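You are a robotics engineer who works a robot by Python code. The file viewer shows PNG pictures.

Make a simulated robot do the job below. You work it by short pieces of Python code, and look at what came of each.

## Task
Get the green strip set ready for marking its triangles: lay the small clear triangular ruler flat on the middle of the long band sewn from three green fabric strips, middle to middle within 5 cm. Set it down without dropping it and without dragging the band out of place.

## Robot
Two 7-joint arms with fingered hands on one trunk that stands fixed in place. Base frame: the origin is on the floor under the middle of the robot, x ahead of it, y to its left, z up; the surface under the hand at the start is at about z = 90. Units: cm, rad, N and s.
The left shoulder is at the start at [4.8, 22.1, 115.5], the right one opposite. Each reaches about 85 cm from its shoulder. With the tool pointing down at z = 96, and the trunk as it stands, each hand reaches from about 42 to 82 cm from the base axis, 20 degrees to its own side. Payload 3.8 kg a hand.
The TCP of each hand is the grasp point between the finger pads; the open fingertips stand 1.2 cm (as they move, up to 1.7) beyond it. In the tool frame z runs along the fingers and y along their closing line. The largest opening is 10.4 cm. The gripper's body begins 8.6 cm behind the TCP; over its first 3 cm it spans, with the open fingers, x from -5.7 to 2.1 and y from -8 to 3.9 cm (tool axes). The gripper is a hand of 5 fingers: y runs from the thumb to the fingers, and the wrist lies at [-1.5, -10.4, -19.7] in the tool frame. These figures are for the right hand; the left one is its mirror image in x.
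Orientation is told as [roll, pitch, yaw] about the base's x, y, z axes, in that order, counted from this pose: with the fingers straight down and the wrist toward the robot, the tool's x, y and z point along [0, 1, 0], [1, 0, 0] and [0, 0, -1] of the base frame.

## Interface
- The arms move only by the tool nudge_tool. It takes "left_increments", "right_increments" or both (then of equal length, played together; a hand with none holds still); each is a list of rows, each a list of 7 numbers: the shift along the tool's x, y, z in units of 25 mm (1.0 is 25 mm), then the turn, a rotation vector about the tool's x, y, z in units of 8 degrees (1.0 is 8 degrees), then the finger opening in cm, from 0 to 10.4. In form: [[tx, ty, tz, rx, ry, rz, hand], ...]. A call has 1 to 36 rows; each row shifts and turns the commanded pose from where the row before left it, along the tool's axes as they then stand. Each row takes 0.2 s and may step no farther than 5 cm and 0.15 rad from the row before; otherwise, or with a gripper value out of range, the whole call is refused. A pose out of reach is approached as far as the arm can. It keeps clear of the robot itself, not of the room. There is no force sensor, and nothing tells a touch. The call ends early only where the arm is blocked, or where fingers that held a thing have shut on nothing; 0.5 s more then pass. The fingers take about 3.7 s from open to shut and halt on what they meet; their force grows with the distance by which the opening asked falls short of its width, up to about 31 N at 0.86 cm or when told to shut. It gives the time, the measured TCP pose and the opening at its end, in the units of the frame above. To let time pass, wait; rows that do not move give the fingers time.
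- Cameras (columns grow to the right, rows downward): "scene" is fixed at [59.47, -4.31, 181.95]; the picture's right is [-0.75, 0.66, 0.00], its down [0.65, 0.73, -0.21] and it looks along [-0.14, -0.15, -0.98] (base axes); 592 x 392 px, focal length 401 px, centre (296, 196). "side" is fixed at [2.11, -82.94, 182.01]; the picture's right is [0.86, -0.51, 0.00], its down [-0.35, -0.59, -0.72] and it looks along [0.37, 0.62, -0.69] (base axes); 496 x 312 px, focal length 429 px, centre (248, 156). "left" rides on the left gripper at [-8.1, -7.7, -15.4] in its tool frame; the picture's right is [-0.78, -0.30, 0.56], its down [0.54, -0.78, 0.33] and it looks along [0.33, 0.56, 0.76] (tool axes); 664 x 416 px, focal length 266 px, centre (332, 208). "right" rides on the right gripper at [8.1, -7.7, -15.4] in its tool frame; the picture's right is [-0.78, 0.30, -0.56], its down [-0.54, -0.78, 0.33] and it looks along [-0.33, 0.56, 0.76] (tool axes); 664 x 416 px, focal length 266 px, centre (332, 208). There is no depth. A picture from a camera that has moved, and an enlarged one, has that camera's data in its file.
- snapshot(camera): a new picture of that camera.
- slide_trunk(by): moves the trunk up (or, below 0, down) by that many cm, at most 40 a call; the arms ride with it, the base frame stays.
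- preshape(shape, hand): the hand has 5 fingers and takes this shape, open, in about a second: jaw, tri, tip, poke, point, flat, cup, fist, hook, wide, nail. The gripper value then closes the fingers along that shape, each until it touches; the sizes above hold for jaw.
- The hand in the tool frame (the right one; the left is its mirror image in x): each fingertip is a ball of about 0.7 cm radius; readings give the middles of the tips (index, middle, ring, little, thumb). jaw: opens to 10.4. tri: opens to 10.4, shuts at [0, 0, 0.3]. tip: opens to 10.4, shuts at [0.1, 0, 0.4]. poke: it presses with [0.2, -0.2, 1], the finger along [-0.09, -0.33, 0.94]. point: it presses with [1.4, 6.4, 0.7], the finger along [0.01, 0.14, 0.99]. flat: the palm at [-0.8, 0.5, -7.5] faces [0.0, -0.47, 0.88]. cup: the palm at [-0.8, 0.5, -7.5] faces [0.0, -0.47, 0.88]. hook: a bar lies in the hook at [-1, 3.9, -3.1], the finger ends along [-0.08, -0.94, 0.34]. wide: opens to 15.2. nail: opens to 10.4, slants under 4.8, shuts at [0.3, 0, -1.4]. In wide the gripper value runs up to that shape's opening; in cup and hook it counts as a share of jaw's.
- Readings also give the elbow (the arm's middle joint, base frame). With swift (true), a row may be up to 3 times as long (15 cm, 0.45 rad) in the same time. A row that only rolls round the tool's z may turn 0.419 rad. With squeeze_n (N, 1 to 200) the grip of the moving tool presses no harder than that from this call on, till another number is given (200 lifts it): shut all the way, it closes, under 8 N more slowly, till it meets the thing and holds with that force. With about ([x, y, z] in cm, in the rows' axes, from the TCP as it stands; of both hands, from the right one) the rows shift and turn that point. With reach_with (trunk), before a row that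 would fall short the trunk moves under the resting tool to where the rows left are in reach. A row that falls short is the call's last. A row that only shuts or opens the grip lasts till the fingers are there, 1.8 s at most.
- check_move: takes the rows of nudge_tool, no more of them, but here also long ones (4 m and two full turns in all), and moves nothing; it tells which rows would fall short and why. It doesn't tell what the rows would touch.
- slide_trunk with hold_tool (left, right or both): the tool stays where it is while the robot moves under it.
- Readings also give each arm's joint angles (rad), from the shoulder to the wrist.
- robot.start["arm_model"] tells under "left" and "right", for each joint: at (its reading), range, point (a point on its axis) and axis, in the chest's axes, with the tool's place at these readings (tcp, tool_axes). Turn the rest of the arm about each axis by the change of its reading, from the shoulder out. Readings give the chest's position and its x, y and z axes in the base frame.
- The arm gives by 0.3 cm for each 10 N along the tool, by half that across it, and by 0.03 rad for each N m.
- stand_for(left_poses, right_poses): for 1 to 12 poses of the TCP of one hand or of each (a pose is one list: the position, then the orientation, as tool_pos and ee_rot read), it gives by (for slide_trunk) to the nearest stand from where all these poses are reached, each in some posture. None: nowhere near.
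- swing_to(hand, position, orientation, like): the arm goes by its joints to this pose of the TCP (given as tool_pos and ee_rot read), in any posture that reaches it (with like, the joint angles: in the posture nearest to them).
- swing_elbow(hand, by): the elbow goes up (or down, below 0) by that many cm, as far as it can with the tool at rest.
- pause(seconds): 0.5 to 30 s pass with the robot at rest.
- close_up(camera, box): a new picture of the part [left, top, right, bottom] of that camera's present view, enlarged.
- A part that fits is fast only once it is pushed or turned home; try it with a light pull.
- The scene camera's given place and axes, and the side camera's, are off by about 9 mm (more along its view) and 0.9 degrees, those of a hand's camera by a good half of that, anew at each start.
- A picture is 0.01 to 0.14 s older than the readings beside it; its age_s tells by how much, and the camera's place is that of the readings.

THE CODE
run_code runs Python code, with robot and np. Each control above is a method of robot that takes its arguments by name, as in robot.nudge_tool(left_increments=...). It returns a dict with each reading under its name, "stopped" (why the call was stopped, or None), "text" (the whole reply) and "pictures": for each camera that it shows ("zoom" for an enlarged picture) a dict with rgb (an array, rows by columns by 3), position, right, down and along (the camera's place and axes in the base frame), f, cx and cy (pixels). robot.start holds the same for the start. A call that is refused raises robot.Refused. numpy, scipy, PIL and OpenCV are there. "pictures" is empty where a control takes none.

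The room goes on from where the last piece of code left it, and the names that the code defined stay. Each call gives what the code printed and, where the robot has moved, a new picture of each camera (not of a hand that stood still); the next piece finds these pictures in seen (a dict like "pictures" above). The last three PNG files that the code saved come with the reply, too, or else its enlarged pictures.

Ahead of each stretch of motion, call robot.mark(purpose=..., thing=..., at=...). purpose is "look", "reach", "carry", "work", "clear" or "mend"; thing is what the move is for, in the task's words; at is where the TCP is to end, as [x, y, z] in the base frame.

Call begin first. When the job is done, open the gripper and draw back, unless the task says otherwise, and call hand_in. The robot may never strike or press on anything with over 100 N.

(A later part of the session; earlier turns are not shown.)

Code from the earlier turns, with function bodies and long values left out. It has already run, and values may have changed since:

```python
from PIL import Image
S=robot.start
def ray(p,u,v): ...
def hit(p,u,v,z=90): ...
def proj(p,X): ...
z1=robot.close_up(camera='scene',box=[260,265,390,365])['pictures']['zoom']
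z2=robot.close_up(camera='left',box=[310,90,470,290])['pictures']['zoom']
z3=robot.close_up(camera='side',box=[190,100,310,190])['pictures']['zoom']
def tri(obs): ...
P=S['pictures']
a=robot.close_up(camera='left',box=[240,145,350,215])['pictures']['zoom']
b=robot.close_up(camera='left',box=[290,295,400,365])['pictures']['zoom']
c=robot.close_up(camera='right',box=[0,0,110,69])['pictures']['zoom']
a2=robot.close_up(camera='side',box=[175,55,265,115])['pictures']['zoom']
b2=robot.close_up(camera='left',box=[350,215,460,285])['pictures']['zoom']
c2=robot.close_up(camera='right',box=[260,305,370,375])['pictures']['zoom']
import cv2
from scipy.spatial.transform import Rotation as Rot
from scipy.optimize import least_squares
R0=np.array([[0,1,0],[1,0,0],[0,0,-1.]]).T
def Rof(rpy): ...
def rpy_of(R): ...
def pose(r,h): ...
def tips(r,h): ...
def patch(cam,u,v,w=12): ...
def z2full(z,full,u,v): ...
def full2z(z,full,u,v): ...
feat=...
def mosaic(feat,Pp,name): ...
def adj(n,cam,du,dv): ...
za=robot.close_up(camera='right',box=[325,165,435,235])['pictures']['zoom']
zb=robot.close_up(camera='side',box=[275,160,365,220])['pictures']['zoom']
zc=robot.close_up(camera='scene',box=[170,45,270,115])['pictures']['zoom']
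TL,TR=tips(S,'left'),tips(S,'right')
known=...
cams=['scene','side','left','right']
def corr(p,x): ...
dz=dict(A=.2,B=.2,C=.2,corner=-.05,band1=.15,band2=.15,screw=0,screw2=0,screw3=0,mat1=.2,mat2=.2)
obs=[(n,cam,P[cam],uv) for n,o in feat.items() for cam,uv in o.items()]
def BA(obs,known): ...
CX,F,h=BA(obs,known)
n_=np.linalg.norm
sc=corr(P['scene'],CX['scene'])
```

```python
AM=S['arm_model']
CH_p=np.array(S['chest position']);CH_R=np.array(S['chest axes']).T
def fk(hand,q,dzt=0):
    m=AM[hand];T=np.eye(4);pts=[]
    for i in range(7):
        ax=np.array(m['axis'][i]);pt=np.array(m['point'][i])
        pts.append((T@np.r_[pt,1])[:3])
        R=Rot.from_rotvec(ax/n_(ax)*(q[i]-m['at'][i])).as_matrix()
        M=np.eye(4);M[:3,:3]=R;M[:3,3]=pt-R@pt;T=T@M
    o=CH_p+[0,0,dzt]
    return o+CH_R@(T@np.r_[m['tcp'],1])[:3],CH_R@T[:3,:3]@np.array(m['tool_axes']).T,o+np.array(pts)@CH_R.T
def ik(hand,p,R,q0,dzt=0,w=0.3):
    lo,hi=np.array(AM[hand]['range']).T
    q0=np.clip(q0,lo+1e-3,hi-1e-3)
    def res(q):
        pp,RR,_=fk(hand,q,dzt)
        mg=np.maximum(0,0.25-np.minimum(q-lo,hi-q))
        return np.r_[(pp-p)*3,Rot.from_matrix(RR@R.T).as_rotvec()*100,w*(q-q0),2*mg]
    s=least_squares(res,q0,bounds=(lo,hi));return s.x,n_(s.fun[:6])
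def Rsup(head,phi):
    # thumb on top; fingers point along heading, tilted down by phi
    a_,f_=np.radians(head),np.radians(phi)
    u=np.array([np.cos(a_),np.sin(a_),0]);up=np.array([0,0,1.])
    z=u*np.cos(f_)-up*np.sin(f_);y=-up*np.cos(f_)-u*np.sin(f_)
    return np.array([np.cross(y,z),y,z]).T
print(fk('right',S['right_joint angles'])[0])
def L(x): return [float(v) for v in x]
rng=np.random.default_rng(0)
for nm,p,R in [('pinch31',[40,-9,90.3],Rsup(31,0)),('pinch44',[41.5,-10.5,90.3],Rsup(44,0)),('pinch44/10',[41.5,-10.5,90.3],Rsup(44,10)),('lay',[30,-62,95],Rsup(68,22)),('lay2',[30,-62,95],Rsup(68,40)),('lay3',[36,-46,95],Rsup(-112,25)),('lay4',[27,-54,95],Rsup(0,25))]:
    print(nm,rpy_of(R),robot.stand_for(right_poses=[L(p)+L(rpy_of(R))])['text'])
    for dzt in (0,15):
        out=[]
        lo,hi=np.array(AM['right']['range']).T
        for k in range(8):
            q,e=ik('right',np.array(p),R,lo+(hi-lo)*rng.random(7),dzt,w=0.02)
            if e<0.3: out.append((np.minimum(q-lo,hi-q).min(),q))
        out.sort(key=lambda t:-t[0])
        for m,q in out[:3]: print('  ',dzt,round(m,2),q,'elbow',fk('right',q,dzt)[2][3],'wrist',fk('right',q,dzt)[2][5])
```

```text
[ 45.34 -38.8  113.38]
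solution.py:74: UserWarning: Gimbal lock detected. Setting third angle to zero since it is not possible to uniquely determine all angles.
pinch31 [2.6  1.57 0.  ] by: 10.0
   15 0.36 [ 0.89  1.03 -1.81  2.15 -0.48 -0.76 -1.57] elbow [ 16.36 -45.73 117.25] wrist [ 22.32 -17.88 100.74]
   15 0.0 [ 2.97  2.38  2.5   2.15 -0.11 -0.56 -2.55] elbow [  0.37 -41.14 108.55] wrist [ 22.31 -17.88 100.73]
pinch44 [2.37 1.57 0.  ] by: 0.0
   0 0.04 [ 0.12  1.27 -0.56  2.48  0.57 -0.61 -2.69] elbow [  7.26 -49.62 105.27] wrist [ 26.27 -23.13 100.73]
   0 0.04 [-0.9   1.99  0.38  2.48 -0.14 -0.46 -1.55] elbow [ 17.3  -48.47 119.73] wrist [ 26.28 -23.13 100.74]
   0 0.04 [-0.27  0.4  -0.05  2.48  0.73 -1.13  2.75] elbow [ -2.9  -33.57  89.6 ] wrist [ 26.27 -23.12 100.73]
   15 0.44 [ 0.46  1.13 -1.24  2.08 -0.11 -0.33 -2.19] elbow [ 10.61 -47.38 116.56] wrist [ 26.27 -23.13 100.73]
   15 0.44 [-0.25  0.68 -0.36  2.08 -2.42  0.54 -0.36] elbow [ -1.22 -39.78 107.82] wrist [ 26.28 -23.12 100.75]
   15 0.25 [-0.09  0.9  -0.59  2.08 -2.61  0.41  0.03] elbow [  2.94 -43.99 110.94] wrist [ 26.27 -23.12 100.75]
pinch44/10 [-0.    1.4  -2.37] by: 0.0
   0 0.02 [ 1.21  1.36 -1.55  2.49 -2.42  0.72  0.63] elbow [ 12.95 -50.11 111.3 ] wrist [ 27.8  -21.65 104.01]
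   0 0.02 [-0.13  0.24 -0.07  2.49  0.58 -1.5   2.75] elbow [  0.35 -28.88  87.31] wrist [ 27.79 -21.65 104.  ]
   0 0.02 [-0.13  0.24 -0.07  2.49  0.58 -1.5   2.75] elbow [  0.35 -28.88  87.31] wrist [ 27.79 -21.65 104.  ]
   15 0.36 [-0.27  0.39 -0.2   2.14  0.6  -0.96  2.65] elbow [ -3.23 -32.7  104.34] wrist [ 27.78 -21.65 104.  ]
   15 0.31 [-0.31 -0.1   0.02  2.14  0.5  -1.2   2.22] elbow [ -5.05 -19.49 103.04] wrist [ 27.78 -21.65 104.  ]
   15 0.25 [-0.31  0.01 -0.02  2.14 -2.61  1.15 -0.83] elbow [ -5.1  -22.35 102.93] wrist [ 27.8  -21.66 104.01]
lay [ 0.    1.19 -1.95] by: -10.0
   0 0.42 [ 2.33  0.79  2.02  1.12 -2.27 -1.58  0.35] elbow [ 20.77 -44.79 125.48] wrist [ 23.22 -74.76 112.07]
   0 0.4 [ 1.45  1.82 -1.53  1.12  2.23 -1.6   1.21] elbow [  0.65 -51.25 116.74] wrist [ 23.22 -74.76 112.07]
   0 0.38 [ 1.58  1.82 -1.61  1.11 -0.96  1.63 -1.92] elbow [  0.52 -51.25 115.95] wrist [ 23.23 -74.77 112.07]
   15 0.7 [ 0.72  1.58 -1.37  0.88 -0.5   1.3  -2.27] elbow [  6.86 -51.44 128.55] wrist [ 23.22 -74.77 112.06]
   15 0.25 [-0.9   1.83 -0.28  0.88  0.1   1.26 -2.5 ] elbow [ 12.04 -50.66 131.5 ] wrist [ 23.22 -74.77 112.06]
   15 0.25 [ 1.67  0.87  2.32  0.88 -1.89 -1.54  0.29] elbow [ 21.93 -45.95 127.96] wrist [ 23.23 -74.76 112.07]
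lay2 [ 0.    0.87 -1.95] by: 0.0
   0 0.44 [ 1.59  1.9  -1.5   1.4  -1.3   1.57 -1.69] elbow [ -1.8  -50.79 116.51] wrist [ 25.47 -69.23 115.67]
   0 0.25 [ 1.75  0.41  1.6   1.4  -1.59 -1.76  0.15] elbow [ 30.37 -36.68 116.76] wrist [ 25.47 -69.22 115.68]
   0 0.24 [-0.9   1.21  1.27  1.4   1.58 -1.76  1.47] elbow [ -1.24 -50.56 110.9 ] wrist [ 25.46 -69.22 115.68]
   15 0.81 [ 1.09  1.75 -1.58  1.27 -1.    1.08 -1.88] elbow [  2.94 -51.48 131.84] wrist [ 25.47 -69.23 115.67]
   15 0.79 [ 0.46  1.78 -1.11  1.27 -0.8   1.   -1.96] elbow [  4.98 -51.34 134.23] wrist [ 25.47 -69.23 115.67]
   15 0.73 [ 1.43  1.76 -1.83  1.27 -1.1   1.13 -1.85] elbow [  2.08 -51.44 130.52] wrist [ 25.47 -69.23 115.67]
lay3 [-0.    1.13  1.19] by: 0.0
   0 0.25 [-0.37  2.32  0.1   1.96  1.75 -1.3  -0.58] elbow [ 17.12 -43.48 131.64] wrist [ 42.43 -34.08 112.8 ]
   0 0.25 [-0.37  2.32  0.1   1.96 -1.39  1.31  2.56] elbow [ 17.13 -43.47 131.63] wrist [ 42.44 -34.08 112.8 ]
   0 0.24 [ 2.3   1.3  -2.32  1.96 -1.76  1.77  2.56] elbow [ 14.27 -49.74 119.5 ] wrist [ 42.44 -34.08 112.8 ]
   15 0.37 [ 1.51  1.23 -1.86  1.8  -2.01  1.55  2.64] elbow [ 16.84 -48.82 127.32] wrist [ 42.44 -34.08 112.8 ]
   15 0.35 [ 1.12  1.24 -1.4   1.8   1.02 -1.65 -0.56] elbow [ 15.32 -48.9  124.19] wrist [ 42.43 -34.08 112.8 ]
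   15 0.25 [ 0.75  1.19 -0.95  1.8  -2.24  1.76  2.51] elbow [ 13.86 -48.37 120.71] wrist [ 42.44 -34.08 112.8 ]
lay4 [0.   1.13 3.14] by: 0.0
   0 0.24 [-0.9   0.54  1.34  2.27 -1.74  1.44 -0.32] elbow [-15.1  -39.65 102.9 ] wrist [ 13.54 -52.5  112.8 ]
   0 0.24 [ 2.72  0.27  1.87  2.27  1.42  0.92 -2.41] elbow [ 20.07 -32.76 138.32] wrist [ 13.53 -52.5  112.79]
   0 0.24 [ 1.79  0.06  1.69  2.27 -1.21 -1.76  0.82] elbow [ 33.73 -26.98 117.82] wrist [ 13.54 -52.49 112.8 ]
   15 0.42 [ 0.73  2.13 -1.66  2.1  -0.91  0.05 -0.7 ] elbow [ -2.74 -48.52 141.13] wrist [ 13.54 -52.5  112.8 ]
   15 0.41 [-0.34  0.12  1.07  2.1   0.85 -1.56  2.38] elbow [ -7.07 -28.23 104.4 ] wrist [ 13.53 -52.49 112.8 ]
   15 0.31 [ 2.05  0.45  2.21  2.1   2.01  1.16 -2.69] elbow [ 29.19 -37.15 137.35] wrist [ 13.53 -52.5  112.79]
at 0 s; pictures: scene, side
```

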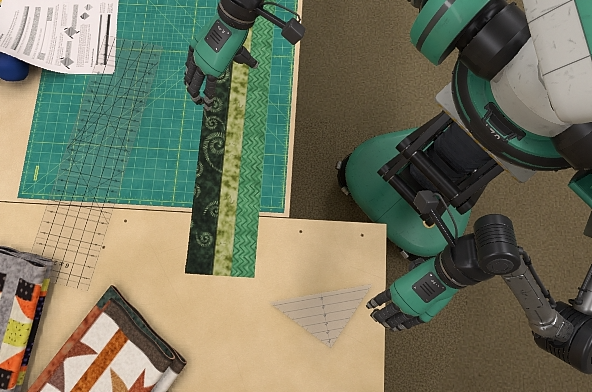

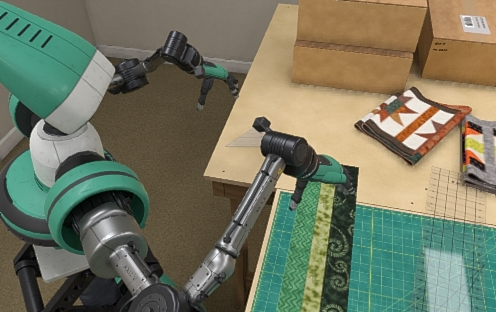

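```python
import warnings; warnings.filterwarnings('ignore')
def Rz(d): return Rot.from_euler('z',d,degrees=True).as_matrix()
def U(d): return np.array([np.cos(np.radians(d)),np.sin(np.radians(d)),0])
A_,B_,C_=F['A'],F['B'],F['C']
hy=np.degrees(np.arctan2(*(A_-B_)[1::-1]));print('hyp',hy,'bis',hy+22.5)
pL0=B_+U(hy)*12.5+U(hy+90)*3.3; pL0[2]=91.3
E0=np.array([36.13,0.1,90.1]);Ed=np.array([0.701,-0.713,0]);En=np.array([0.713,0.701,0])
HEAD=40
Bf=E0+10.5*Ed-7*U(HEAD); hyf=HEAD-22.5
pL1=Bf+U(hyf)*12.5+U(hyf+90)*3.3; pL1[2]=91.3
print(pL0,pL1,Bf)
pin=Bf+3.5*U(HEAD);pin[2]=90.25
def ss(t): t=np.clip(t,0,1);return t*t*(3-2*t)
for dzt in (10,16,21):
    print('dz',dzt)
    q=np.array(S['left_joint angles'])
    for p,R in [(pose(S,'left')),(pL0,Rz(hy)@R0),(pL1,Rz(hyf)@R0)]:
        q,e=ik('left',p,R,q,dzt);print(' L',q,round(e,2))
    q=np.array(S['right_joint angles']);p0=np.array(S['right_tool_pos'])
    pre=pin-6*U(HEAD)
    path=[]
    for t in np.linspace(0,1,41):
        p=p0+(pre-p0)*t;p[2]=p0[2]+(pre[2]-p0[2])*ss((t-.3)/.7)
        path.append((p,Rsup(180+(HEAD-180)*ss(t/.8),90*(1-ss((t-.2)/.8)))))
    path.append((pin,Rsup(HEAD,0)))
    lay=np.array([31,-62,95.])
    for t in np.linspace(0,1,21):
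        p=pin+(lay-pin)*t;p[2]+=8*np.sin(np.pi*t)
        path.append((p,Rsup(HEAD+(68-HEAD)*t,22*t)))
    for i,(p,R) in enumerate(path):
        q,e=ik('right',p,R,q,dzt)
        if i%5==0 or i in(41,62): print(' R',i,q,round(e,2),fk('right',q,dzt)[2][3])
```

```text
hyp -31.684104728854187 bis -9.184104728854187
[60.15  3.87 91.3 ] [49.06 -4.98 91.3 ] [ 38.13 -11.89  90.1 ]
dz 10
 L [ 1.19  0.69 -0.98  2.19  0.73 -1.77  1.14] 0.0
 L [ 1.09  0.47 -1.12  1.43  0.83 -1.    0.32] 0.0
 L [ 0.94  0.15 -1.21  1.64  0.16 -1.74  1.44] 0.0
 R 0 [ 0.07  1.29  0.44  2.11  1.24 -1.44  0.41] 0.0 [  7.13 -50.66 118.63]
 R 5 [ 0.09  1.37  0.37  2.24  1.17 -1.48  0.73] 0.0 [  7.4  -51.06 120.69]
 R 10 [-0.05  1.83  0.38  2.32  1.26 -1.43  1.44] 0.0 [  9.11 -50.16 133.47]
 R 15 [-0.27  2.14  0.54  2.19  1.62 -1.51  1.99] 0.0 [ 13.85 -46.   140.21]
 R 20 [-0.36  2.09  0.54  2.14  1.85 -1.43  2.47] 0.0 [ 14.62 -46.82 138.23]
 R 25 [-0.11  2.32 -0.02  2.34  2.07 -0.67  2.78] 0.01 [ 12.58 -43.64 144.06]
 R 30 [-0.42  2.51 -0.17  2.5   2.69  0.28  2.31] 0.03 [ 19.59 -39.78 143.87]
 R 35 [-0.9   2.2   0.01  2.42  2.45  0.63  2.17] 0.01 [ 21.1  -45.83 131.87]
 R 40 [-1.15  2.56  0.07  2.36  2.36  1.04  2.45] 0.25 [ 29.23 -38.06 129.62]
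 R 41 [-1.15  2.57  0.25  2.28  2.52  0.88  2.38] 2.14 [ 29.55 -37.5  129.81]
 R 45 [-0.74  2.26 -0.1   2.38  2.2   0.55  2.44] 0.01 [ 20.77 -44.97 135.07]
 R 50 [-0.45  2.57 -0.67  2.36  1.53  0.78  3.  ] 11.94 [ 19.79 -39.66 143.83]
 R 55 [-0.69  2.57 -0.95  2.02  1.29  1.17  3.  ] 23.76 [ 23.05 -40.13 140.02]
 R 60 [-1.15  2.57 -1.11  1.58  1.39  1.54  3.  ] 22.83 [ 27.34 -40.34 130.78]
 R 62 [-1.15  2.47 -1.1   1.44  1.34  1.47  3.  ] 26.09 [ 25.65 -42.39 130.25]
dz 16
 L [ 1.01  0.69 -0.99  2.18  0.56 -1.68  1.12] 0.0
 L [ 1.    0.42 -1.11  1.32  0.77 -0.89  0.27] 0.0
 L [ 0.81  0.12 -1.18  1.53  0.02 -1.61  1.42] 0.0
 R 0 [-0.09  1.2   0.45  2.14  1.12 -1.34  0.39] 0.0 [  5.43 -49.93 121.87]
 R 5 [-0.06  1.25  0.37  2.27  1.   -1.4   0.71] 0.0 [  6.   -50.29 123.03]
 R 10 [ 0.46  1.24 -0.19  2.35  0.82 -1.74  1.25] 0.0 [ 10.84 -49.65 122.96]
 R 15 [ 1.84  1.27 -1.64  2.22  1.23 -1.8   2.01] 0.0 [ 16.32 -49.21 132.89]
 R 20 [ 1.88  1.28 -1.78  2.16  1.51 -1.63  2.54] 0.0 [ 15.93 -49.37 132.89]
 R 25 [ 1.61  1.48 -1.74  2.3   1.42 -1.17  2.98] 0.02 [ 10.45 -51.02 130.5 ]
 R 30 [-0.37  0.5   0.11  2.38  0.74 -1.32  2.72] 0.01 [ -4.86 -36.62 107.88]
 R 35 [-0.55  0.38  0.04  2.24  0.8  -0.83  2.45] 0.0 [ -9.97 -33.22 108.71]
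 R 40 [-0.58  0.34 -0.06  2.16  0.86 -0.64  2.31] 0.0 [-11.03 -31.84 108.81]
 R 41 [-0.4   0.22 -0.14  2.08  0.69 -0.73  2.4 ] 0.0 [ -7.11 -28.1  105.39]
 R 45 [-0.48  0.43  0.09  2.22  0.97 -0.9   2.36] 0.0 [ -7.89 -34.61 108.18]
 R 50 [-0.58  0.61  0.56  2.17  1.44 -1.2   2.12] 0.0 [ -8.26 -40.34 112.53]
 R 55 [-0.56  0.78  0.78  1.81  1.64 -1.47  1.79] 0.0 [ -5.9  -44.15 115.26]
 R 60 [-0.39  1.02  0.65  1.21  1.68 -1.59  1.33] 0.0 [  0.04 -48.1  118.56]
 R 62 [-0.08  1.13  0.38  0.82  1.64 -1.63  1.07] 0.0 [  5.09 -49.06 119.65]
dz 21
 L [ 0.94  0.71 -1.06  2.15  0.47 -1.57  1.14] 0.0
 L [ 0.97  0.37 -1.17  1.18  0.77 -0.76  0.25] 0.0
 L [ 0.76  0.1  -1.21  1.41 -0.02 -1.49  1.46] 0.0
 R 0 [-0.19  1.16  0.41  2.14  1.03 -1.22  0.39] 0.0 [  4.12 -49.51 125.75]
 R 5 [-0.15  1.19  0.31  2.26  0.87 -1.31  0.71] 0.0 [  4.76 -49.66 126.12]
 R 10 [ 0.26  1.14 -0.13  2.34  0.64 -1.68  1.22] 0.0 [  9.31 -48.59 124.43]
 R 15 [ 1.36  1.26 -1.29  2.22  1.05 -1.8   2.  ] 0.0 [ 16.19 -49.11 133.38]
 R 20 [ 1.42  1.27 -1.44  2.14  1.34 -1.62  2.54] 0.0 [ 15.91 -49.27 133.73]
 R 25 [ 0.83  1.41 -1.09  2.24  1.27 -1.14  2.97] 0.02 [ 10.54 -50.64 131.88]
 R 30 [-0.4   0.58  0.01  2.26  0.72 -1.12  2.72] 0.0 [ -4.92 -38.32 114.02]
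 R 35 [-0.51  0.49 -0.08  2.08  0.84 -0.64  2.46] 0.0 [ -8.2  -35.87 114.07]
 R 40 [-0.5   0.47 -0.19  1.98  0.93 -0.44  2.31] 0.0 [ -8.42 -34.99 113.68]
 R 41 [-0.34  0.32 -0.24  1.9   0.76 -0.55  2.39] 0.0 [ -5.27 -30.7  110.32]
 R 45 [-0.45  0.58 -0.05  2.06  1.03 -0.67  2.35] 0.0 [ -6.19 -37.99 114.38]
 R 50 [-0.66  0.77  0.42  2.05  1.53 -0.95  2.03] 0.0 [ -7.6  -43.36 120.42]
 R 55 [-0.65  0.88  0.64  1.72  1.74 -1.26  1.68] 0.0 [ -5.71 -45.81 122.61]
 R 60 [-0.34  1.08  0.41  1.08  1.8  -1.44  1.22] 0.0 [  1.43 -48.54 124.  ]
 R 62 [ 0.17  1.09  0.1   0.58  1.64 -1.56  0.94] 0.01 [  8.32 -48.28 123.47]
at 0 s; pictures: none, as the robot has not moved
```

```python
robot.mark(purpose='reach',thing='small clear triangular ruler',at=L(pL0))
r=robot.slide_trunk(by=17,hold_tool='both')
print(r['text'])
```

```text
clock: 3.1
left_tool_pos: [46.99, 8.4, 107.88]
left_ee_rot: [0.001, 0.001, 0.001]
left_finger_gap: 10.35
left_shape: jaw
left_fingertips: [[-0.58, 5.84, 0.3], [1.14, 5.89, 0.46], [2.84, 6.06, 0.0], [4.26, 5.7, -1.83], [0.0, -5.89, 0.21]]
left_joint angles: [0.923, 0.66, -1.028, 2.039, 0.562, -1.587, 1.077]
left_elbow: [21.92, 37.83, 119.22]
right_tool_pos: [45.22, -38.74, 113.23]
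right_ee_rot: [0.0, 0.001, 0.0]
right_finger_gap: 10.37
right_shape: jaw
right_fingertips: [[0.65, 5.76, 0.33], [-1.01, 5.92, 0.44], [-2.79, 5.88, -0.02], [-4.31, 5.72, -1.88], [-0.03, -5.91, 0.16]]
right_joint angles: [0.03, 1.318, 0.115, 2.018, 1.134, -1.208, 0.433]
right_elbow: [4.62, -50.5, 126.31]
trunk travel left (down, up): [-40.2, 5.4]
chest position: [-2.71, -0.09, 132.88]
chest axes: [[1.0, 0.0, -0.01], [0.0, 1.0, 0.0001], [0.01, -0.0001, 1.0]]
at 3 s; pictures: scene, side
```

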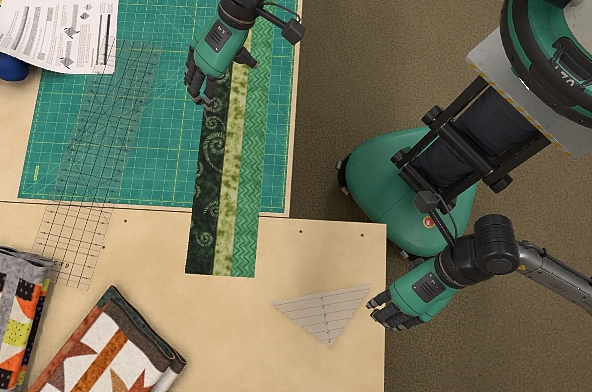

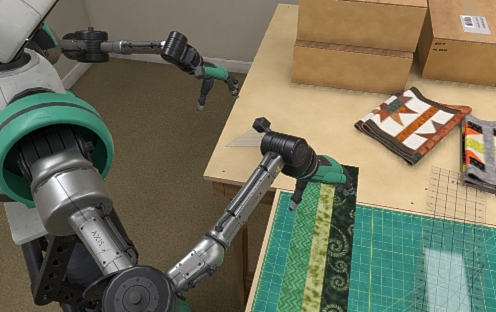

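```python
CH_p=np.array(r['chest position']);CH_R=np.array(r['chest axes']).T
def rows_of(start,path):
    p,R=start;rows=[]
    for pp,RR,g in path:
        rows.append(L(R.T@(pp-p)/2.5)+L(Rot.from_matrix(R.T@RR).as_rotvec()/np.radians(8))+[float(g)])
        p,R=pp,RR
    return rows
def lim(rows):
    x=np.array(rows);return n_(x[:,:3],axis=1).max()*2.5,n_(x[:,3:6],axis=1).max()*np.radians(8)
cmd={k:pose(r,k) for k in('left','right')}
pre=pin-6*U(HEAD)
p0=cmd['right'][0]
def rpath(t):
    p=p0+(pre-p0)*t;p[2]=p0[2]+(pre[2]-p0[2])*ss((t-.25)/.75)
    return p,Rsup(180+(HEAD-180)*np.sin(min(t/.95,1)*np.pi/2),90*(1-ss((t-.1)/.9)))
path=[rpath(t)+(5,) for t in np.linspace(0,1,19)[1:]]+[(pin,Rsup(HEAD,0),5)]
for t in np.linspace(0,1,9)[1:]:
    p=pin+(lay-pin)*t;p[2]+=8*np.sin(np.pi*t)
    path.append((p,Rsup(HEAD+(68-HEAD)*t,22*t),0))
path.append((lay-[2,5,1],Rsup(68,40),8))
print(robot.check_move(right_increments=rows_of(cmd['right'],path))['text'])
q=np.array(r['right_joint angles'])
for i,(p,R,g) in enumerate(path):
    q,e=ik('right',p,R,q);print(i,q,round(e,2),fk('right',q)[2][3])
def camat(hand,p,R):
    p_,R_=pose(S,hand);c_=corr(P[hand],CX[hand]);q=dict(c_)
    q['position']=p+R@R_.T@(c_['position']-p_)
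    for k in('right','down','along'): q[k]=R@R_.T@c_[k]
    return q
bm=(F['band1']+F['band2'])/2;bd=np.array([19.17-66.49,-58.62+10.79,0]);bd/=n_(bd)
for t in (.1,.15,.2,.25,.3,.35,.4):
    c_=camat('right',*rpath(t));print(t,[proj(c_,bm+bd*l) for l in (70,90,110,130)])
```

```text
every row is in reach
right fingertips at the last pose, as now bent (base frame): [[28.4, -70.5, 89.4], [26.8, -69.8, 89.3], [25.1, -69.5, 89.5], [23.2, -70.1, 90.9], [30.6, -63.3, 98.4]]
0 [ 0.15  1.28 -0.01  2.11  0.95 -1.35  0.75] 0.0 [  5.32 -50.2  125.08]
1 [ 0.31  1.19 -0.15  2.16  0.78 -1.57  0.99] 0.0 [  7.4  -49.09 122.83]
2 [ 0.49  1.12 -0.34  2.16  0.71 -1.77  1.22] 0.0 [ 10.05 -48.07 122.16]
3 [ 0.91  1.2  -0.8   2.12  0.86 -1.83  1.55] 0.01 [ 12.36 -48.65 126.66]
4 [ 1.34  1.21 -1.26  2.06  1.06 -1.84  1.84] 0.0 [ 14.15 -48.47 130.62]
5 [ 1.57  1.18 -1.52  2.01  1.25 -1.8   2.06] 0.0 [ 15.01 -48.13 132.88]
6 [ 1.55  1.19 -1.53  1.98  1.36 -1.76  2.24] 0.0 [ 14.96 -48.15 132.62]
7 [ 1.5   1.22 -1.52  1.99  1.45 -1.66  2.4 ] 0.0 [ 13.99 -48.63 132.03]
8 [ 1.44  1.28 -1.53  2.02  1.5  -1.5   2.54] 0.0 [ 12.29 -49.36 131.46]
9 [ 1.37  1.35 -1.55  2.08  1.51 -1.3   2.66] 0.0 [ 10.24 -50.08 131.02]
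10 [ 1.29  1.42 -1.59  2.13  1.47 -1.05  2.77] 0.0 [  8.34 -50.59 130.65]
11 [ 1.1   1.45 -1.55  2.18  1.36 -0.81  2.9 ] 0.02 [  6.97 -50.84 129.96]
12 [-0.26  1.12 -0.19  2.19  1.09 -0.92  2.84] 0.01 [  0.45 -48.17 119.21]
13 [-0.41  0.87 -0.11  2.17  0.94 -0.86  2.76] 0.0 [ -3.87 -44.29 114.22]
14 [-0.47  0.77 -0.14  2.13  0.87 -0.7   2.73] 0.0 [ -5.93 -42.3  112.72]
15 [-0.5   0.7  -0.19  2.09  0.83 -0.58  2.69] 0.0 [ -7.22 -40.63 111.64]
16 [-0.51  0.66 -0.23  2.05  0.81 -0.49  2.66] 0.0 [ -7.85 -39.47 110.94]
17 [-0.51  0.61 -0.25  2.05  0.77 -0.48  2.65] 0.0 [ -8.34 -38.43 110.36]
18 [-0.32  0.46 -0.33  1.95  0.66 -0.59  2.68] 0.0 [ -4.77 -34.41 106.86]
19 [-0.41  0.71 -0.17  2.08  0.95 -0.66  2.61] 0.0 [ -5.26 -40.85 111.15]
20 [-0.56  0.84  0.11  2.12  1.27 -0.76  2.41] 0.0 [ -6.66 -44.16 115.07]
21 [-0.66  0.85  0.38  2.07  1.5  -0.96  2.2 ] 0.0 [ -8.04 -44.92 116.78]
22 [-0.69  0.87  0.55  1.95  1.64 -1.14  2.01] 0.0 [ -8.12 -45.6  117.83]
23 [-0.67  0.93  0.63  1.76  1.73 -1.29  1.82] 0.0 [ -7.04 -46.63 118.87]
24 [-0.61  1.02  0.61  1.5   1.77 -1.4   1.61] 0.0 [ -4.87 -47.9  120.08]
25 [-0.42  1.12  0.44  1.16  1.79 -1.48  1.36] 0.0 [ -1.16 -48.97 121.08]
26 [ 0.19  1.11  0.09  0.6   1.55 -1.63  1.02] 0.01 [  6.47 -48.41 120.72]
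27 [ 0.01  1.19  0.11  0.76  1.44 -1.46  1.12] 0.0 [  4.18 -49.43 122.31]
0.1 [array([411.67, 431.26]), array([479.47, 511.93]), array([541.18, 585.36]), array([597.6 , 652.48])]
0.15 [array([423.94, 375.19]), array([486.63, 426.72]), array([539.29, 470.01]), array([584.15, 506.88])]
0.2 [array([430.18, 323.  ]), array([487.88, 355.91]), array([533.84, 382.13]), array([571.32, 403.51])]
0.25 [array([434.5 , 274.41]), array([489.1 , 295.08]), array([531.24, 311.04]), array([564.75, 323.73])]
0.3 [array([440.61, 227.62]), array([494.63, 239.52]), array([535.7 , 248.56]), array([567.98, 255.67])]
0.35 [array([451.11, 179.87]), array([507.61, 184.33]), array([550.52, 187.72]), array([584.22, 190.37])]
0.4 [array([467.5 , 127.56]), array([530.72, 123.89]), array([579.4 , 121.06]), array([618.03, 118.81])]
at 3 s; pictures: scene, side
```

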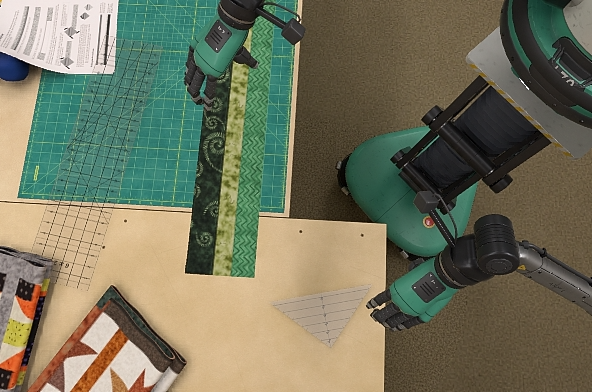

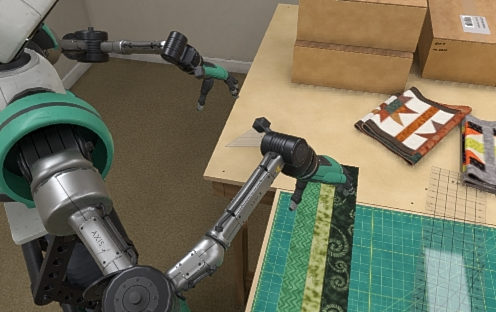

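```python
def ease(n,acc=3):
    v=np.array([min(1,(i+1)/(acc+.5),(n-i)/(acc+.5)) for i in range(n)]);return np.cumsum(v)/v.sum()
def slerp(Ra,Rb,t): return Ra@Rot.from_rotvec(Rot.from_matrix(Ra.T@Rb).as_rotvec()*t).as_matrix()
def go(left=None,right=None,**kw):
    global r
    args={}
    for k,pa in(('left',left),('right',right)):
        if pa is not None:
            args[k+'_increments']=rows_of(cmd[k],pa);print(k,'max step',lim(args[k+'_increments']))
    r=robot.nudge_tool(**args,**kw)
    print('stopped',r['stopped'],'clock',r['clock'],'chest',r['chest position'])
    for k,pa in(('left',left),('right',right)):
        if pa is not None:
            cmd[k]=(np.array(pa[-1][0]),pa[-1][1]);p,R=pose(r,k)
            print(k,'pos',p,'err',p-cmd[k][0],'rot err deg',np.degrees(Rot.from_matrix(R@cmd[k][1].T).as_rotvec()),'gap',r[k+'_finger_gap'])
            print('  tips',r[k+'_fingertips'],'\n  z',tips(r,k)[:,2],'q',r[k+'_joint angles'],'elbow',r[k+'_elbow'])
    if r['stopped']: print(r['text'])
    return r
N=16
pl,Rl=cmd['left'];tgt=pL0.copy();tgt[2]=92.5
lp=[]
for t in ease(N):
    p=pl+(tgt-pl)*np.sin(t*np.pi/2);p[2]=pl[2]+(tgt[2]-pl[2])*t**1.3
    lp.append((p,slerp(Rl,Rz(hy)@R0,np.sin(t*np.pi/2)),10.35+(5.5-10.35)*min(1,t*1.4)))
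rp=[rpath(.4*t)+(10.37+(7-10.37)*t,) for t in ease(N)]
robot.mark(purpose='reach',thing='small clear triangular ruler',at=L(tgt))
r1=go(lp,rp)
```

```text
left max step (np.float64(1.7971781679066807), np.float64(0.06260556591142986))
right max step (np.float64(0.9662518765501649), np.float64(0.119618985940265))
stopped None clock 6.7 chest [-2.75, -0.03, 133.2]
left pos [60.08  3.79 92.72] err [-0.07 -0.08  0.22] rot err deg [0.12 0.2  0.17] gap 5.49
  tips [[-0.65, 3.36, 0.38], [1.1, 3.5, 0.38], [2.71, 3.65, 0.03], [4.29, 3.67, -1.23], [0.02, -3.61, 0.32]] 
  z [92.33 92.33 92.68 93.94 92.41] q [0.953, 0.323, -1.133, 1.098, 0.855, -0.836, 0.166] elbow [25.24, 28.66, 117.5]
right pos [ 41.74 -28.62 110.91] err [0.12 0.02 0.07] rot err deg [-0.03  0.21  0.14] gap 7.07
  tips [[0.62, 4.18, 0.42], [-1.13, 4.25, 0.34], [-2.67, 4.3, 0.0], [-4.34, 4.43, -1.3], [-0.03, -4.31, 0.35]] 
  z [108.87 108.92 109.22 110.37 112.29] q [1.035, 1.115, -0.946, 1.976, 1.213, -1.927, 2.215] elbow [15.02, -47.25, 126.88]
at 7 s; pictures: scene, right, left, side
```

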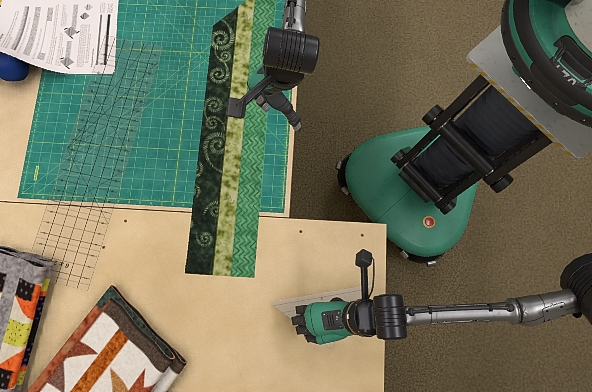

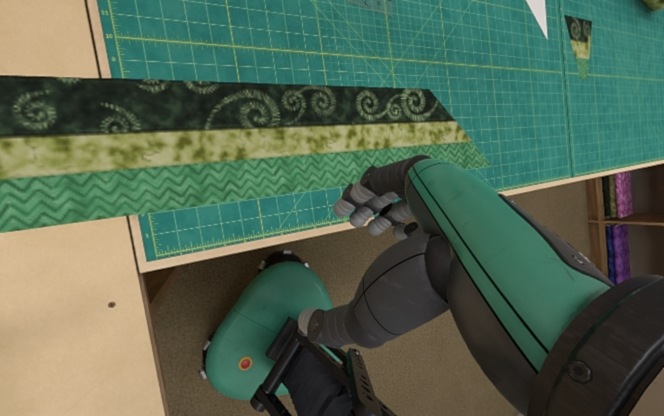

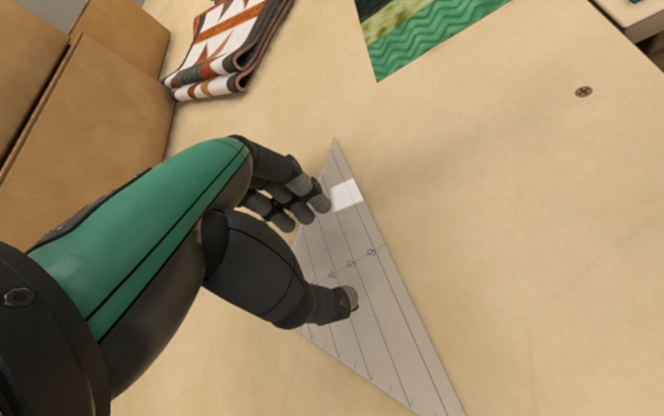

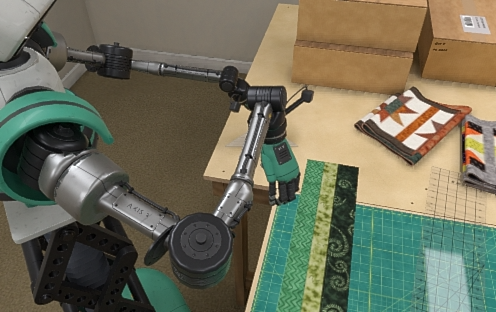

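```python
P1=seen
feat1={'A':dict(left=(334,137)),'band1':dict(left=(377,81),side=(307.5,160.5)),'screw2':dict(left=(584,91.5),right=(111.5,305)),
'mat1':dict(right=(147,263)),'band3':dict(right=(429,89),scene=(213.5,23)),'band4':dict(right=(491,166))}
mosaic(feat1,P1,'mos.png')
zz=robot.close_up(camera='right',box=[390,70,560,190])['pictures']['zoom'];Image.fromarray(zz['rgb']).save('end.png')
```

```text
at 7 s; pictures: mos.png, end.png
```

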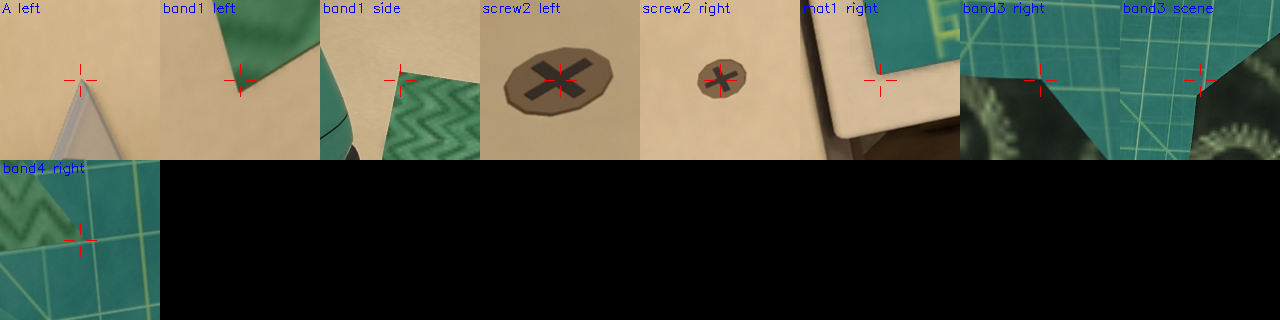

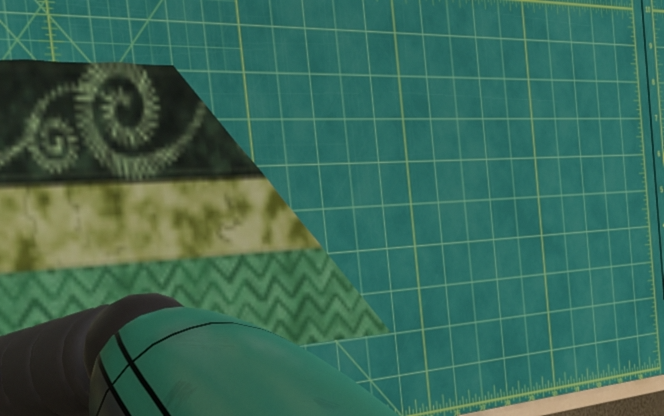

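```python
def adj1(n,cam,du,dv): u,v=feat1[n][cam]; feat1[n][cam]=(u+du/6,v+dv/6)
adj1('A','left',1,-3);adj1('band1','left',0,12);adj1('band1','side',0,-8);adj1('screw2','left',-2,0);adj1('screw2','right',1,-1);adj1('mat1','right',0,-6)
adj1('band3','scene',-4,16);adj1('band4','right',5,0)
dz['band3']=.35;dz['band4']=.35
obs+=[(n,cam,P1[cam],uv) for n,o in feat1.items() for cam,uv in o.items()]
CX,F,h=BA(obs,known)
for k,v in F.items(): print(k,v)
poly=np.array([F[k][:2] for k in('band1','band2','band3','band4')],np.float32)
M=cv2.moments(poly);bc=np.array([M['m10'],M['m01']])/M['m00'];print('area centre',bc,'box',cv2.minAreaRect(poly))
print(n_(poly[3]-poly[0]),n_(poly[2]-poly[1]),np.degrees(np.arctan2(*(poly[0]-poly[3])[::-1])),np.degrees(np.arctan2(*(poly[1]-poly[2])[::-1])))
sc=corr(P['scene'],CX['scene'])
for uv in [(386.5,224),(289,217.5),(384,390),(302,2)]: print(uv,hit(sc,*uv,h))
print(tips(r,'left'))
```

```text
cost 28.988811634277837 93 h 90.12070429973664 0.06733316349101386
scene [ 0.27 -0.69  0.37] [-0.83 -0.32  0.43]
side [ 0.09 -0.02 -0.06] [0.29 0.01 0.79]
left [0.14 0.77 0.58] [-0.11  0.15 -0.04]
right [-0.09 -0.08  0.27] [-0.19  0.05  0.24]
A [67.76 -4.59 90.32]
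B [47.86  7.68 90.32]
C [63.98 11.48 90.32]
band1 [ 66.62 -10.74  90.27]
band2 [ 77.65 -21.88  90.27]
band3 [ 33.82 -65.2   90.47]
band4 [ 12.58 -64.64  90.47]
corner [36.16  0.1  90.07]
mat1 [ 52.04 -17.33  90.32]
mat2 [ 96.08 -61.34  90.32]
screw [42.12 -1.71 90.12]
screw2 [ 52.05 -11.6   90.12]
screw3 [ 80.59 -40.22  90.12]
area centre [ 47.46 -40.43] box ((45.13905334472656, -43.24248504638672), (76.32522583007812, 15.677969932556152), 44.92874526977539)
76.325226 61.629036 44.92874 44.66084
(386.5, 224) [36.21  0.17 90.12]
(289, 217.5) [ 51.88 -15.82  90.12]
(384, 390) [61.29 25.24 90.12]
(302, 2) [ 12.41 -55.4   90.12]
[[62.6   1.48 92.33]
 [63.64  2.9  92.33]
 [64.61  4.19 92.68]
 [65.46  5.53 93.94]
 [57.01  5.69 92.41]]
at 7 s; pictures: none, as the robot has not moved
```

```python
pl,Rl=cmd['left'];tgt=pl+[0.15,0.1,-1.55]
robot.mark(purpose='reach',thing='small clear triangular ruler',at=L(tgt))
r2=go([(pl+(tgt-pl)*t,Rl,5.5) for t in (.35,.65,.87,1)])
zz=robot.close_up(camera='left',box=[220,170,440,330])
```

```text
left max step (np.float64(0.5461570287014574), np.float64(0.0))
stopped None clock 8.0 chest [-2.9, -0.02, 133.13]
left pos [60.33  3.93 91.47] err [ 0.03 -0.04  0.52] rot err deg [-0.07  0.11  0.17] gap 5.57
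  tips [[-0.65, 3.36, 0.38], [1.15, 3.34, 0.4], [2.71, 3.65, 0.03], [4.29, 3.67, -1.23], [0.02, -3.61, 0.32]] 
  z [91.09 91.06 91.43 92.69 91.15] q [0.942, 0.298, -1.133, 1.042, 0.862, -0.799, 0.136] elbow [25.19, 28.24, 117.16]
at 8 s; pictures: scene, left, side, 071_zoom.png
```

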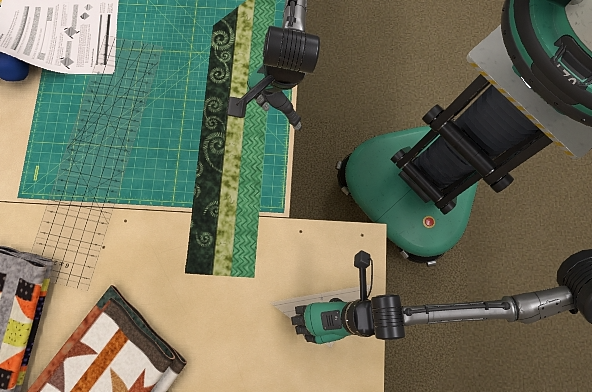

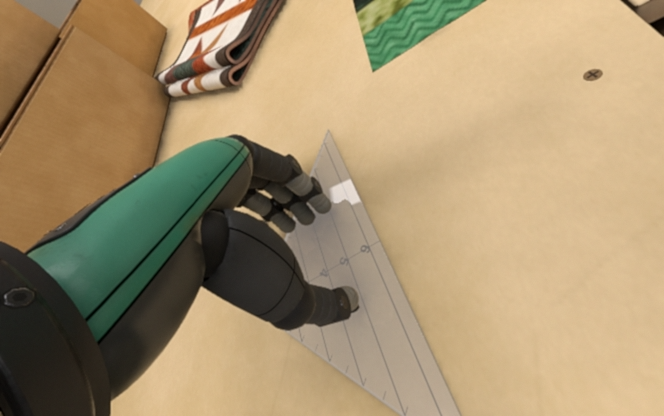

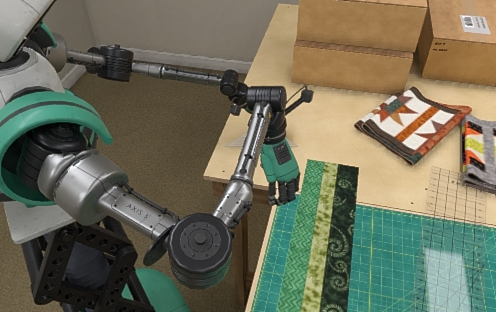

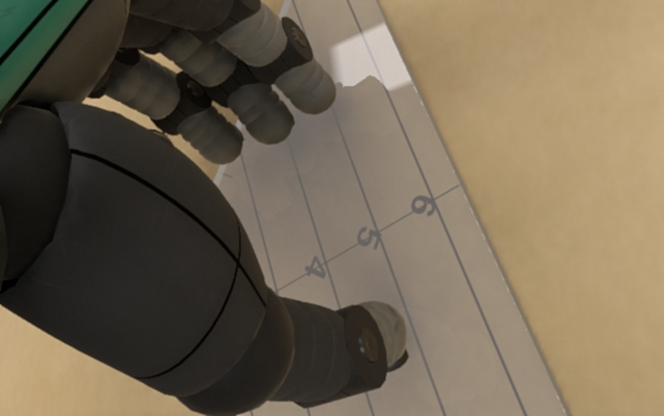

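```python
A_,B_,C_=F['A'],F['B'],F['C']
pm,Rm=pose(r,'left');pl,Rl=cmd['left']
E0=np.array([36.19,0.14,90.1])
Bf=E0+10.5*Ed-7*U(HEAD);dth=HEAD-22.5-hy
pend=Bf+Rz(dth)@(pm-B_);pend[2]=pl[2]+0.05
def dpath(t): return pl+(pend-pl)*t,Rz(dth*t)@Rl,5.5
for t in np.linspace(0,1,6): print([dpath(t)[0][:2]+(Rz(dth*t)@(X-pm))[:2] for X in(A_,B_,C_)])
print(robot.check_move(left_increments=rows_of(cmd['left'],[dpath(t) for t in (.25,.5,.75,1)]))['text'])
robot.mark(purpose='work',thing='small clear triangular ruler',at=L(pend))
r3=go([dpath(.35*t) for t in ease(7,2)])
```

```text
[array([67.73, -4.55]), array([47.83,  7.73]), array([63.96, 11.52])]
[array([66.86, -4.92]), array([45.15,  3.77]), array([60.39, 10.27])]
[array([65.72, -5.08]), array([42.85, -0.22]), array([56.75,  8.78])]
[array([64.29, -5.08]), array([40.93, -4.2 ]), array([53.09,  7.04])]
[array([62.55, -4.97]), array([39.38, -8.1 ]), array([49.44,  5.06])]
[array([60.49, -4.81]), array([ 38.19, -11.85]), array([45.85,  2.84])]
every row is in reach
left fingertips at the last pose, as now bent (base frame): [[52.5, -4.5, 90.8], [52.0, -2.9, 90.8], [51.7, -1.3, 91.2], [51.3, 0.3, 92.4], [45.7, -6.0, 90.9]]
left max step (np.float64(0.9204784141832495), np.float64(0.05563862935323641))
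stopped None clock 9.9 chest [-2.63, -0.04, 133.21]
left pos [56.58  0.8  91.45] err [ 0.17 -0.08  0.48] rot err deg [ 0.12 -0.21 -0.14] gap 5.52
  tips [[-0.61, 3.56, 0.36], [1.15, 3.34, 0.4], [2.71, 3.65, 0.03], [4.29, 3.67, -1.23], [0.02, -3.61, 0.32]] 
  z [91.1  91.06 91.44 92.7  91.12] q [0.843, 0.29, -1.136, 1.278, 0.435, -0.997, 0.73] elbow [23.43, 28.13, 114.89]
at 10 s; pictures: scene, left, side
```

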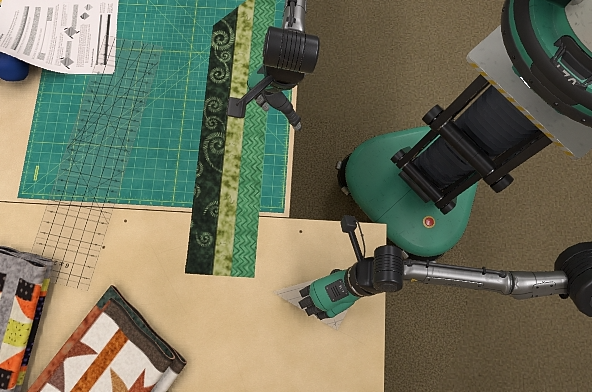

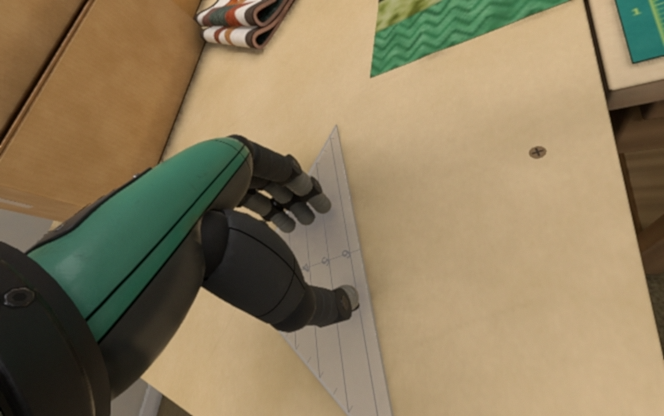

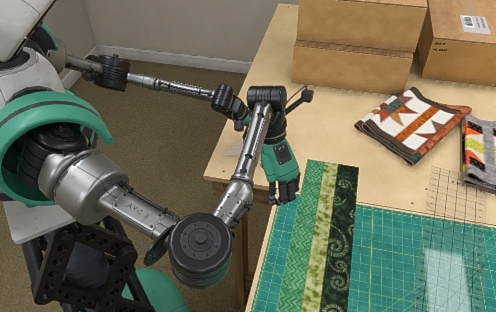

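```python
def cc(p,cam): return corr(p,CX[cam])
zl=robot.close_up(camera='left',box=[290,255,400,325])['pictures']['zoom']
zs=robot.close_up(camera='scene',box=[260,235,400,345])['pictures']['zoom']
lc=cc(seen['left'],'left')
a_=hit(lc,336,124,90.4);m_=hit(lc,360,250,90.4);e_=hit(lc,392,415,90.4)
print(a_,m_,e_,np.degrees(np.arctan2(*(a_-e_)[1::-1])),np.degrees(r['left_ee_rot']))
print(tips(r,'left'))
print(hit(sc,277,294,90.4),hit(sc,336,330,90.4))
```

```text
[65.57 -5.83 90.4 ] [55.05 -0.61 90.4 ] [47.06  3.32 90.4 ] -26.284280855564155 [  0.17  -0.17 -14.61]
[[59.87 -0.69 91.1 ]
 [60.1   1.07 91.06]
 [60.8   2.5  91.44]
 [61.21  4.02 92.7 ]
 [53.09  1.73 91.12]]
[65.2  -4.77 90.4 ] [60.62  9.5  90.4 ]
at 10 s; pictures: 076_zoom.png, 077_zoom.png
```

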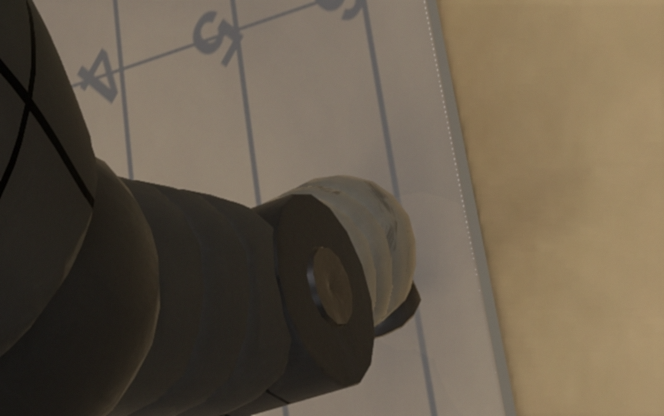

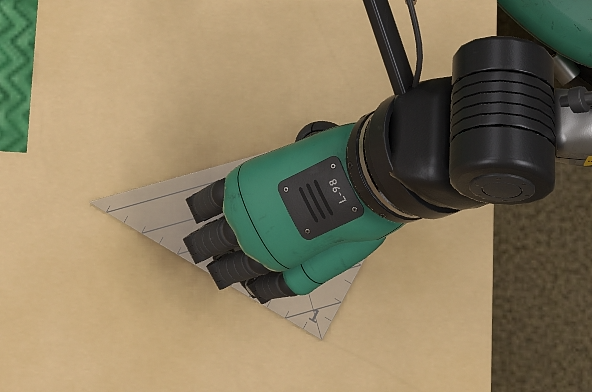

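```python
def enh(z,name,lo=70,hi=150):
    g=np.clip((z['rgb'].astype(float)-lo)/(hi-lo),0,1)*255
    Image.fromarray(g.astype(np.uint8)).resize((1328,832),Image.BICUBIC).save(name)
enh(zl,'t.png',30,135)
zf=robot.close_up(camera='left',box=[260,170,370,240])['pictures']['zoom'];enh(zf,'f.png',30,150)
s2=cc(zs,'scene');a_s,c_s=hit(s2,90,203,90.4),hit(s2,321,341,90.4);print(a_s,c_s,np.degrees(np.arctan2(*(c_s-a_s)[1::-1]))-135)
for t in tips(r,'left'):
    print(proj(cc(zl,'left'),t)*2,proj(cc(zl,'left'),[t[0],t[1],2*90.4-t[2]])*2,proj(cc(zf,'left'),t)*2,proj(cc(zf,'left'),[t[0],t[1],2*90.4-t[2]])*2)
```

```text
[65.71 -5.8  90.4 ] [60.56  9.75 90.4 ] -26.680692270546075
[ 387.56 -628.72] [ 509.03 -556.  ] [744.16 381.48] [865.63 454.2 ]
[ 195.26 -456.17] [ 317.16 -396.52] [551.86 554.03] [673.76 613.68]
[ -24.19 -388.41] [ 173.74 -303.71] [332.41 621.79] [530.34 706.49]
[-329.69 -323.01] [ 126.19 -156.26] [ 26.91 687.19] [482.79 853.94]
[668.12 486.87] [802.49 508.33] [1024.72 1497.07] [1159.09 1518.53]
at 10 s; pictures: t.png, f.png
```

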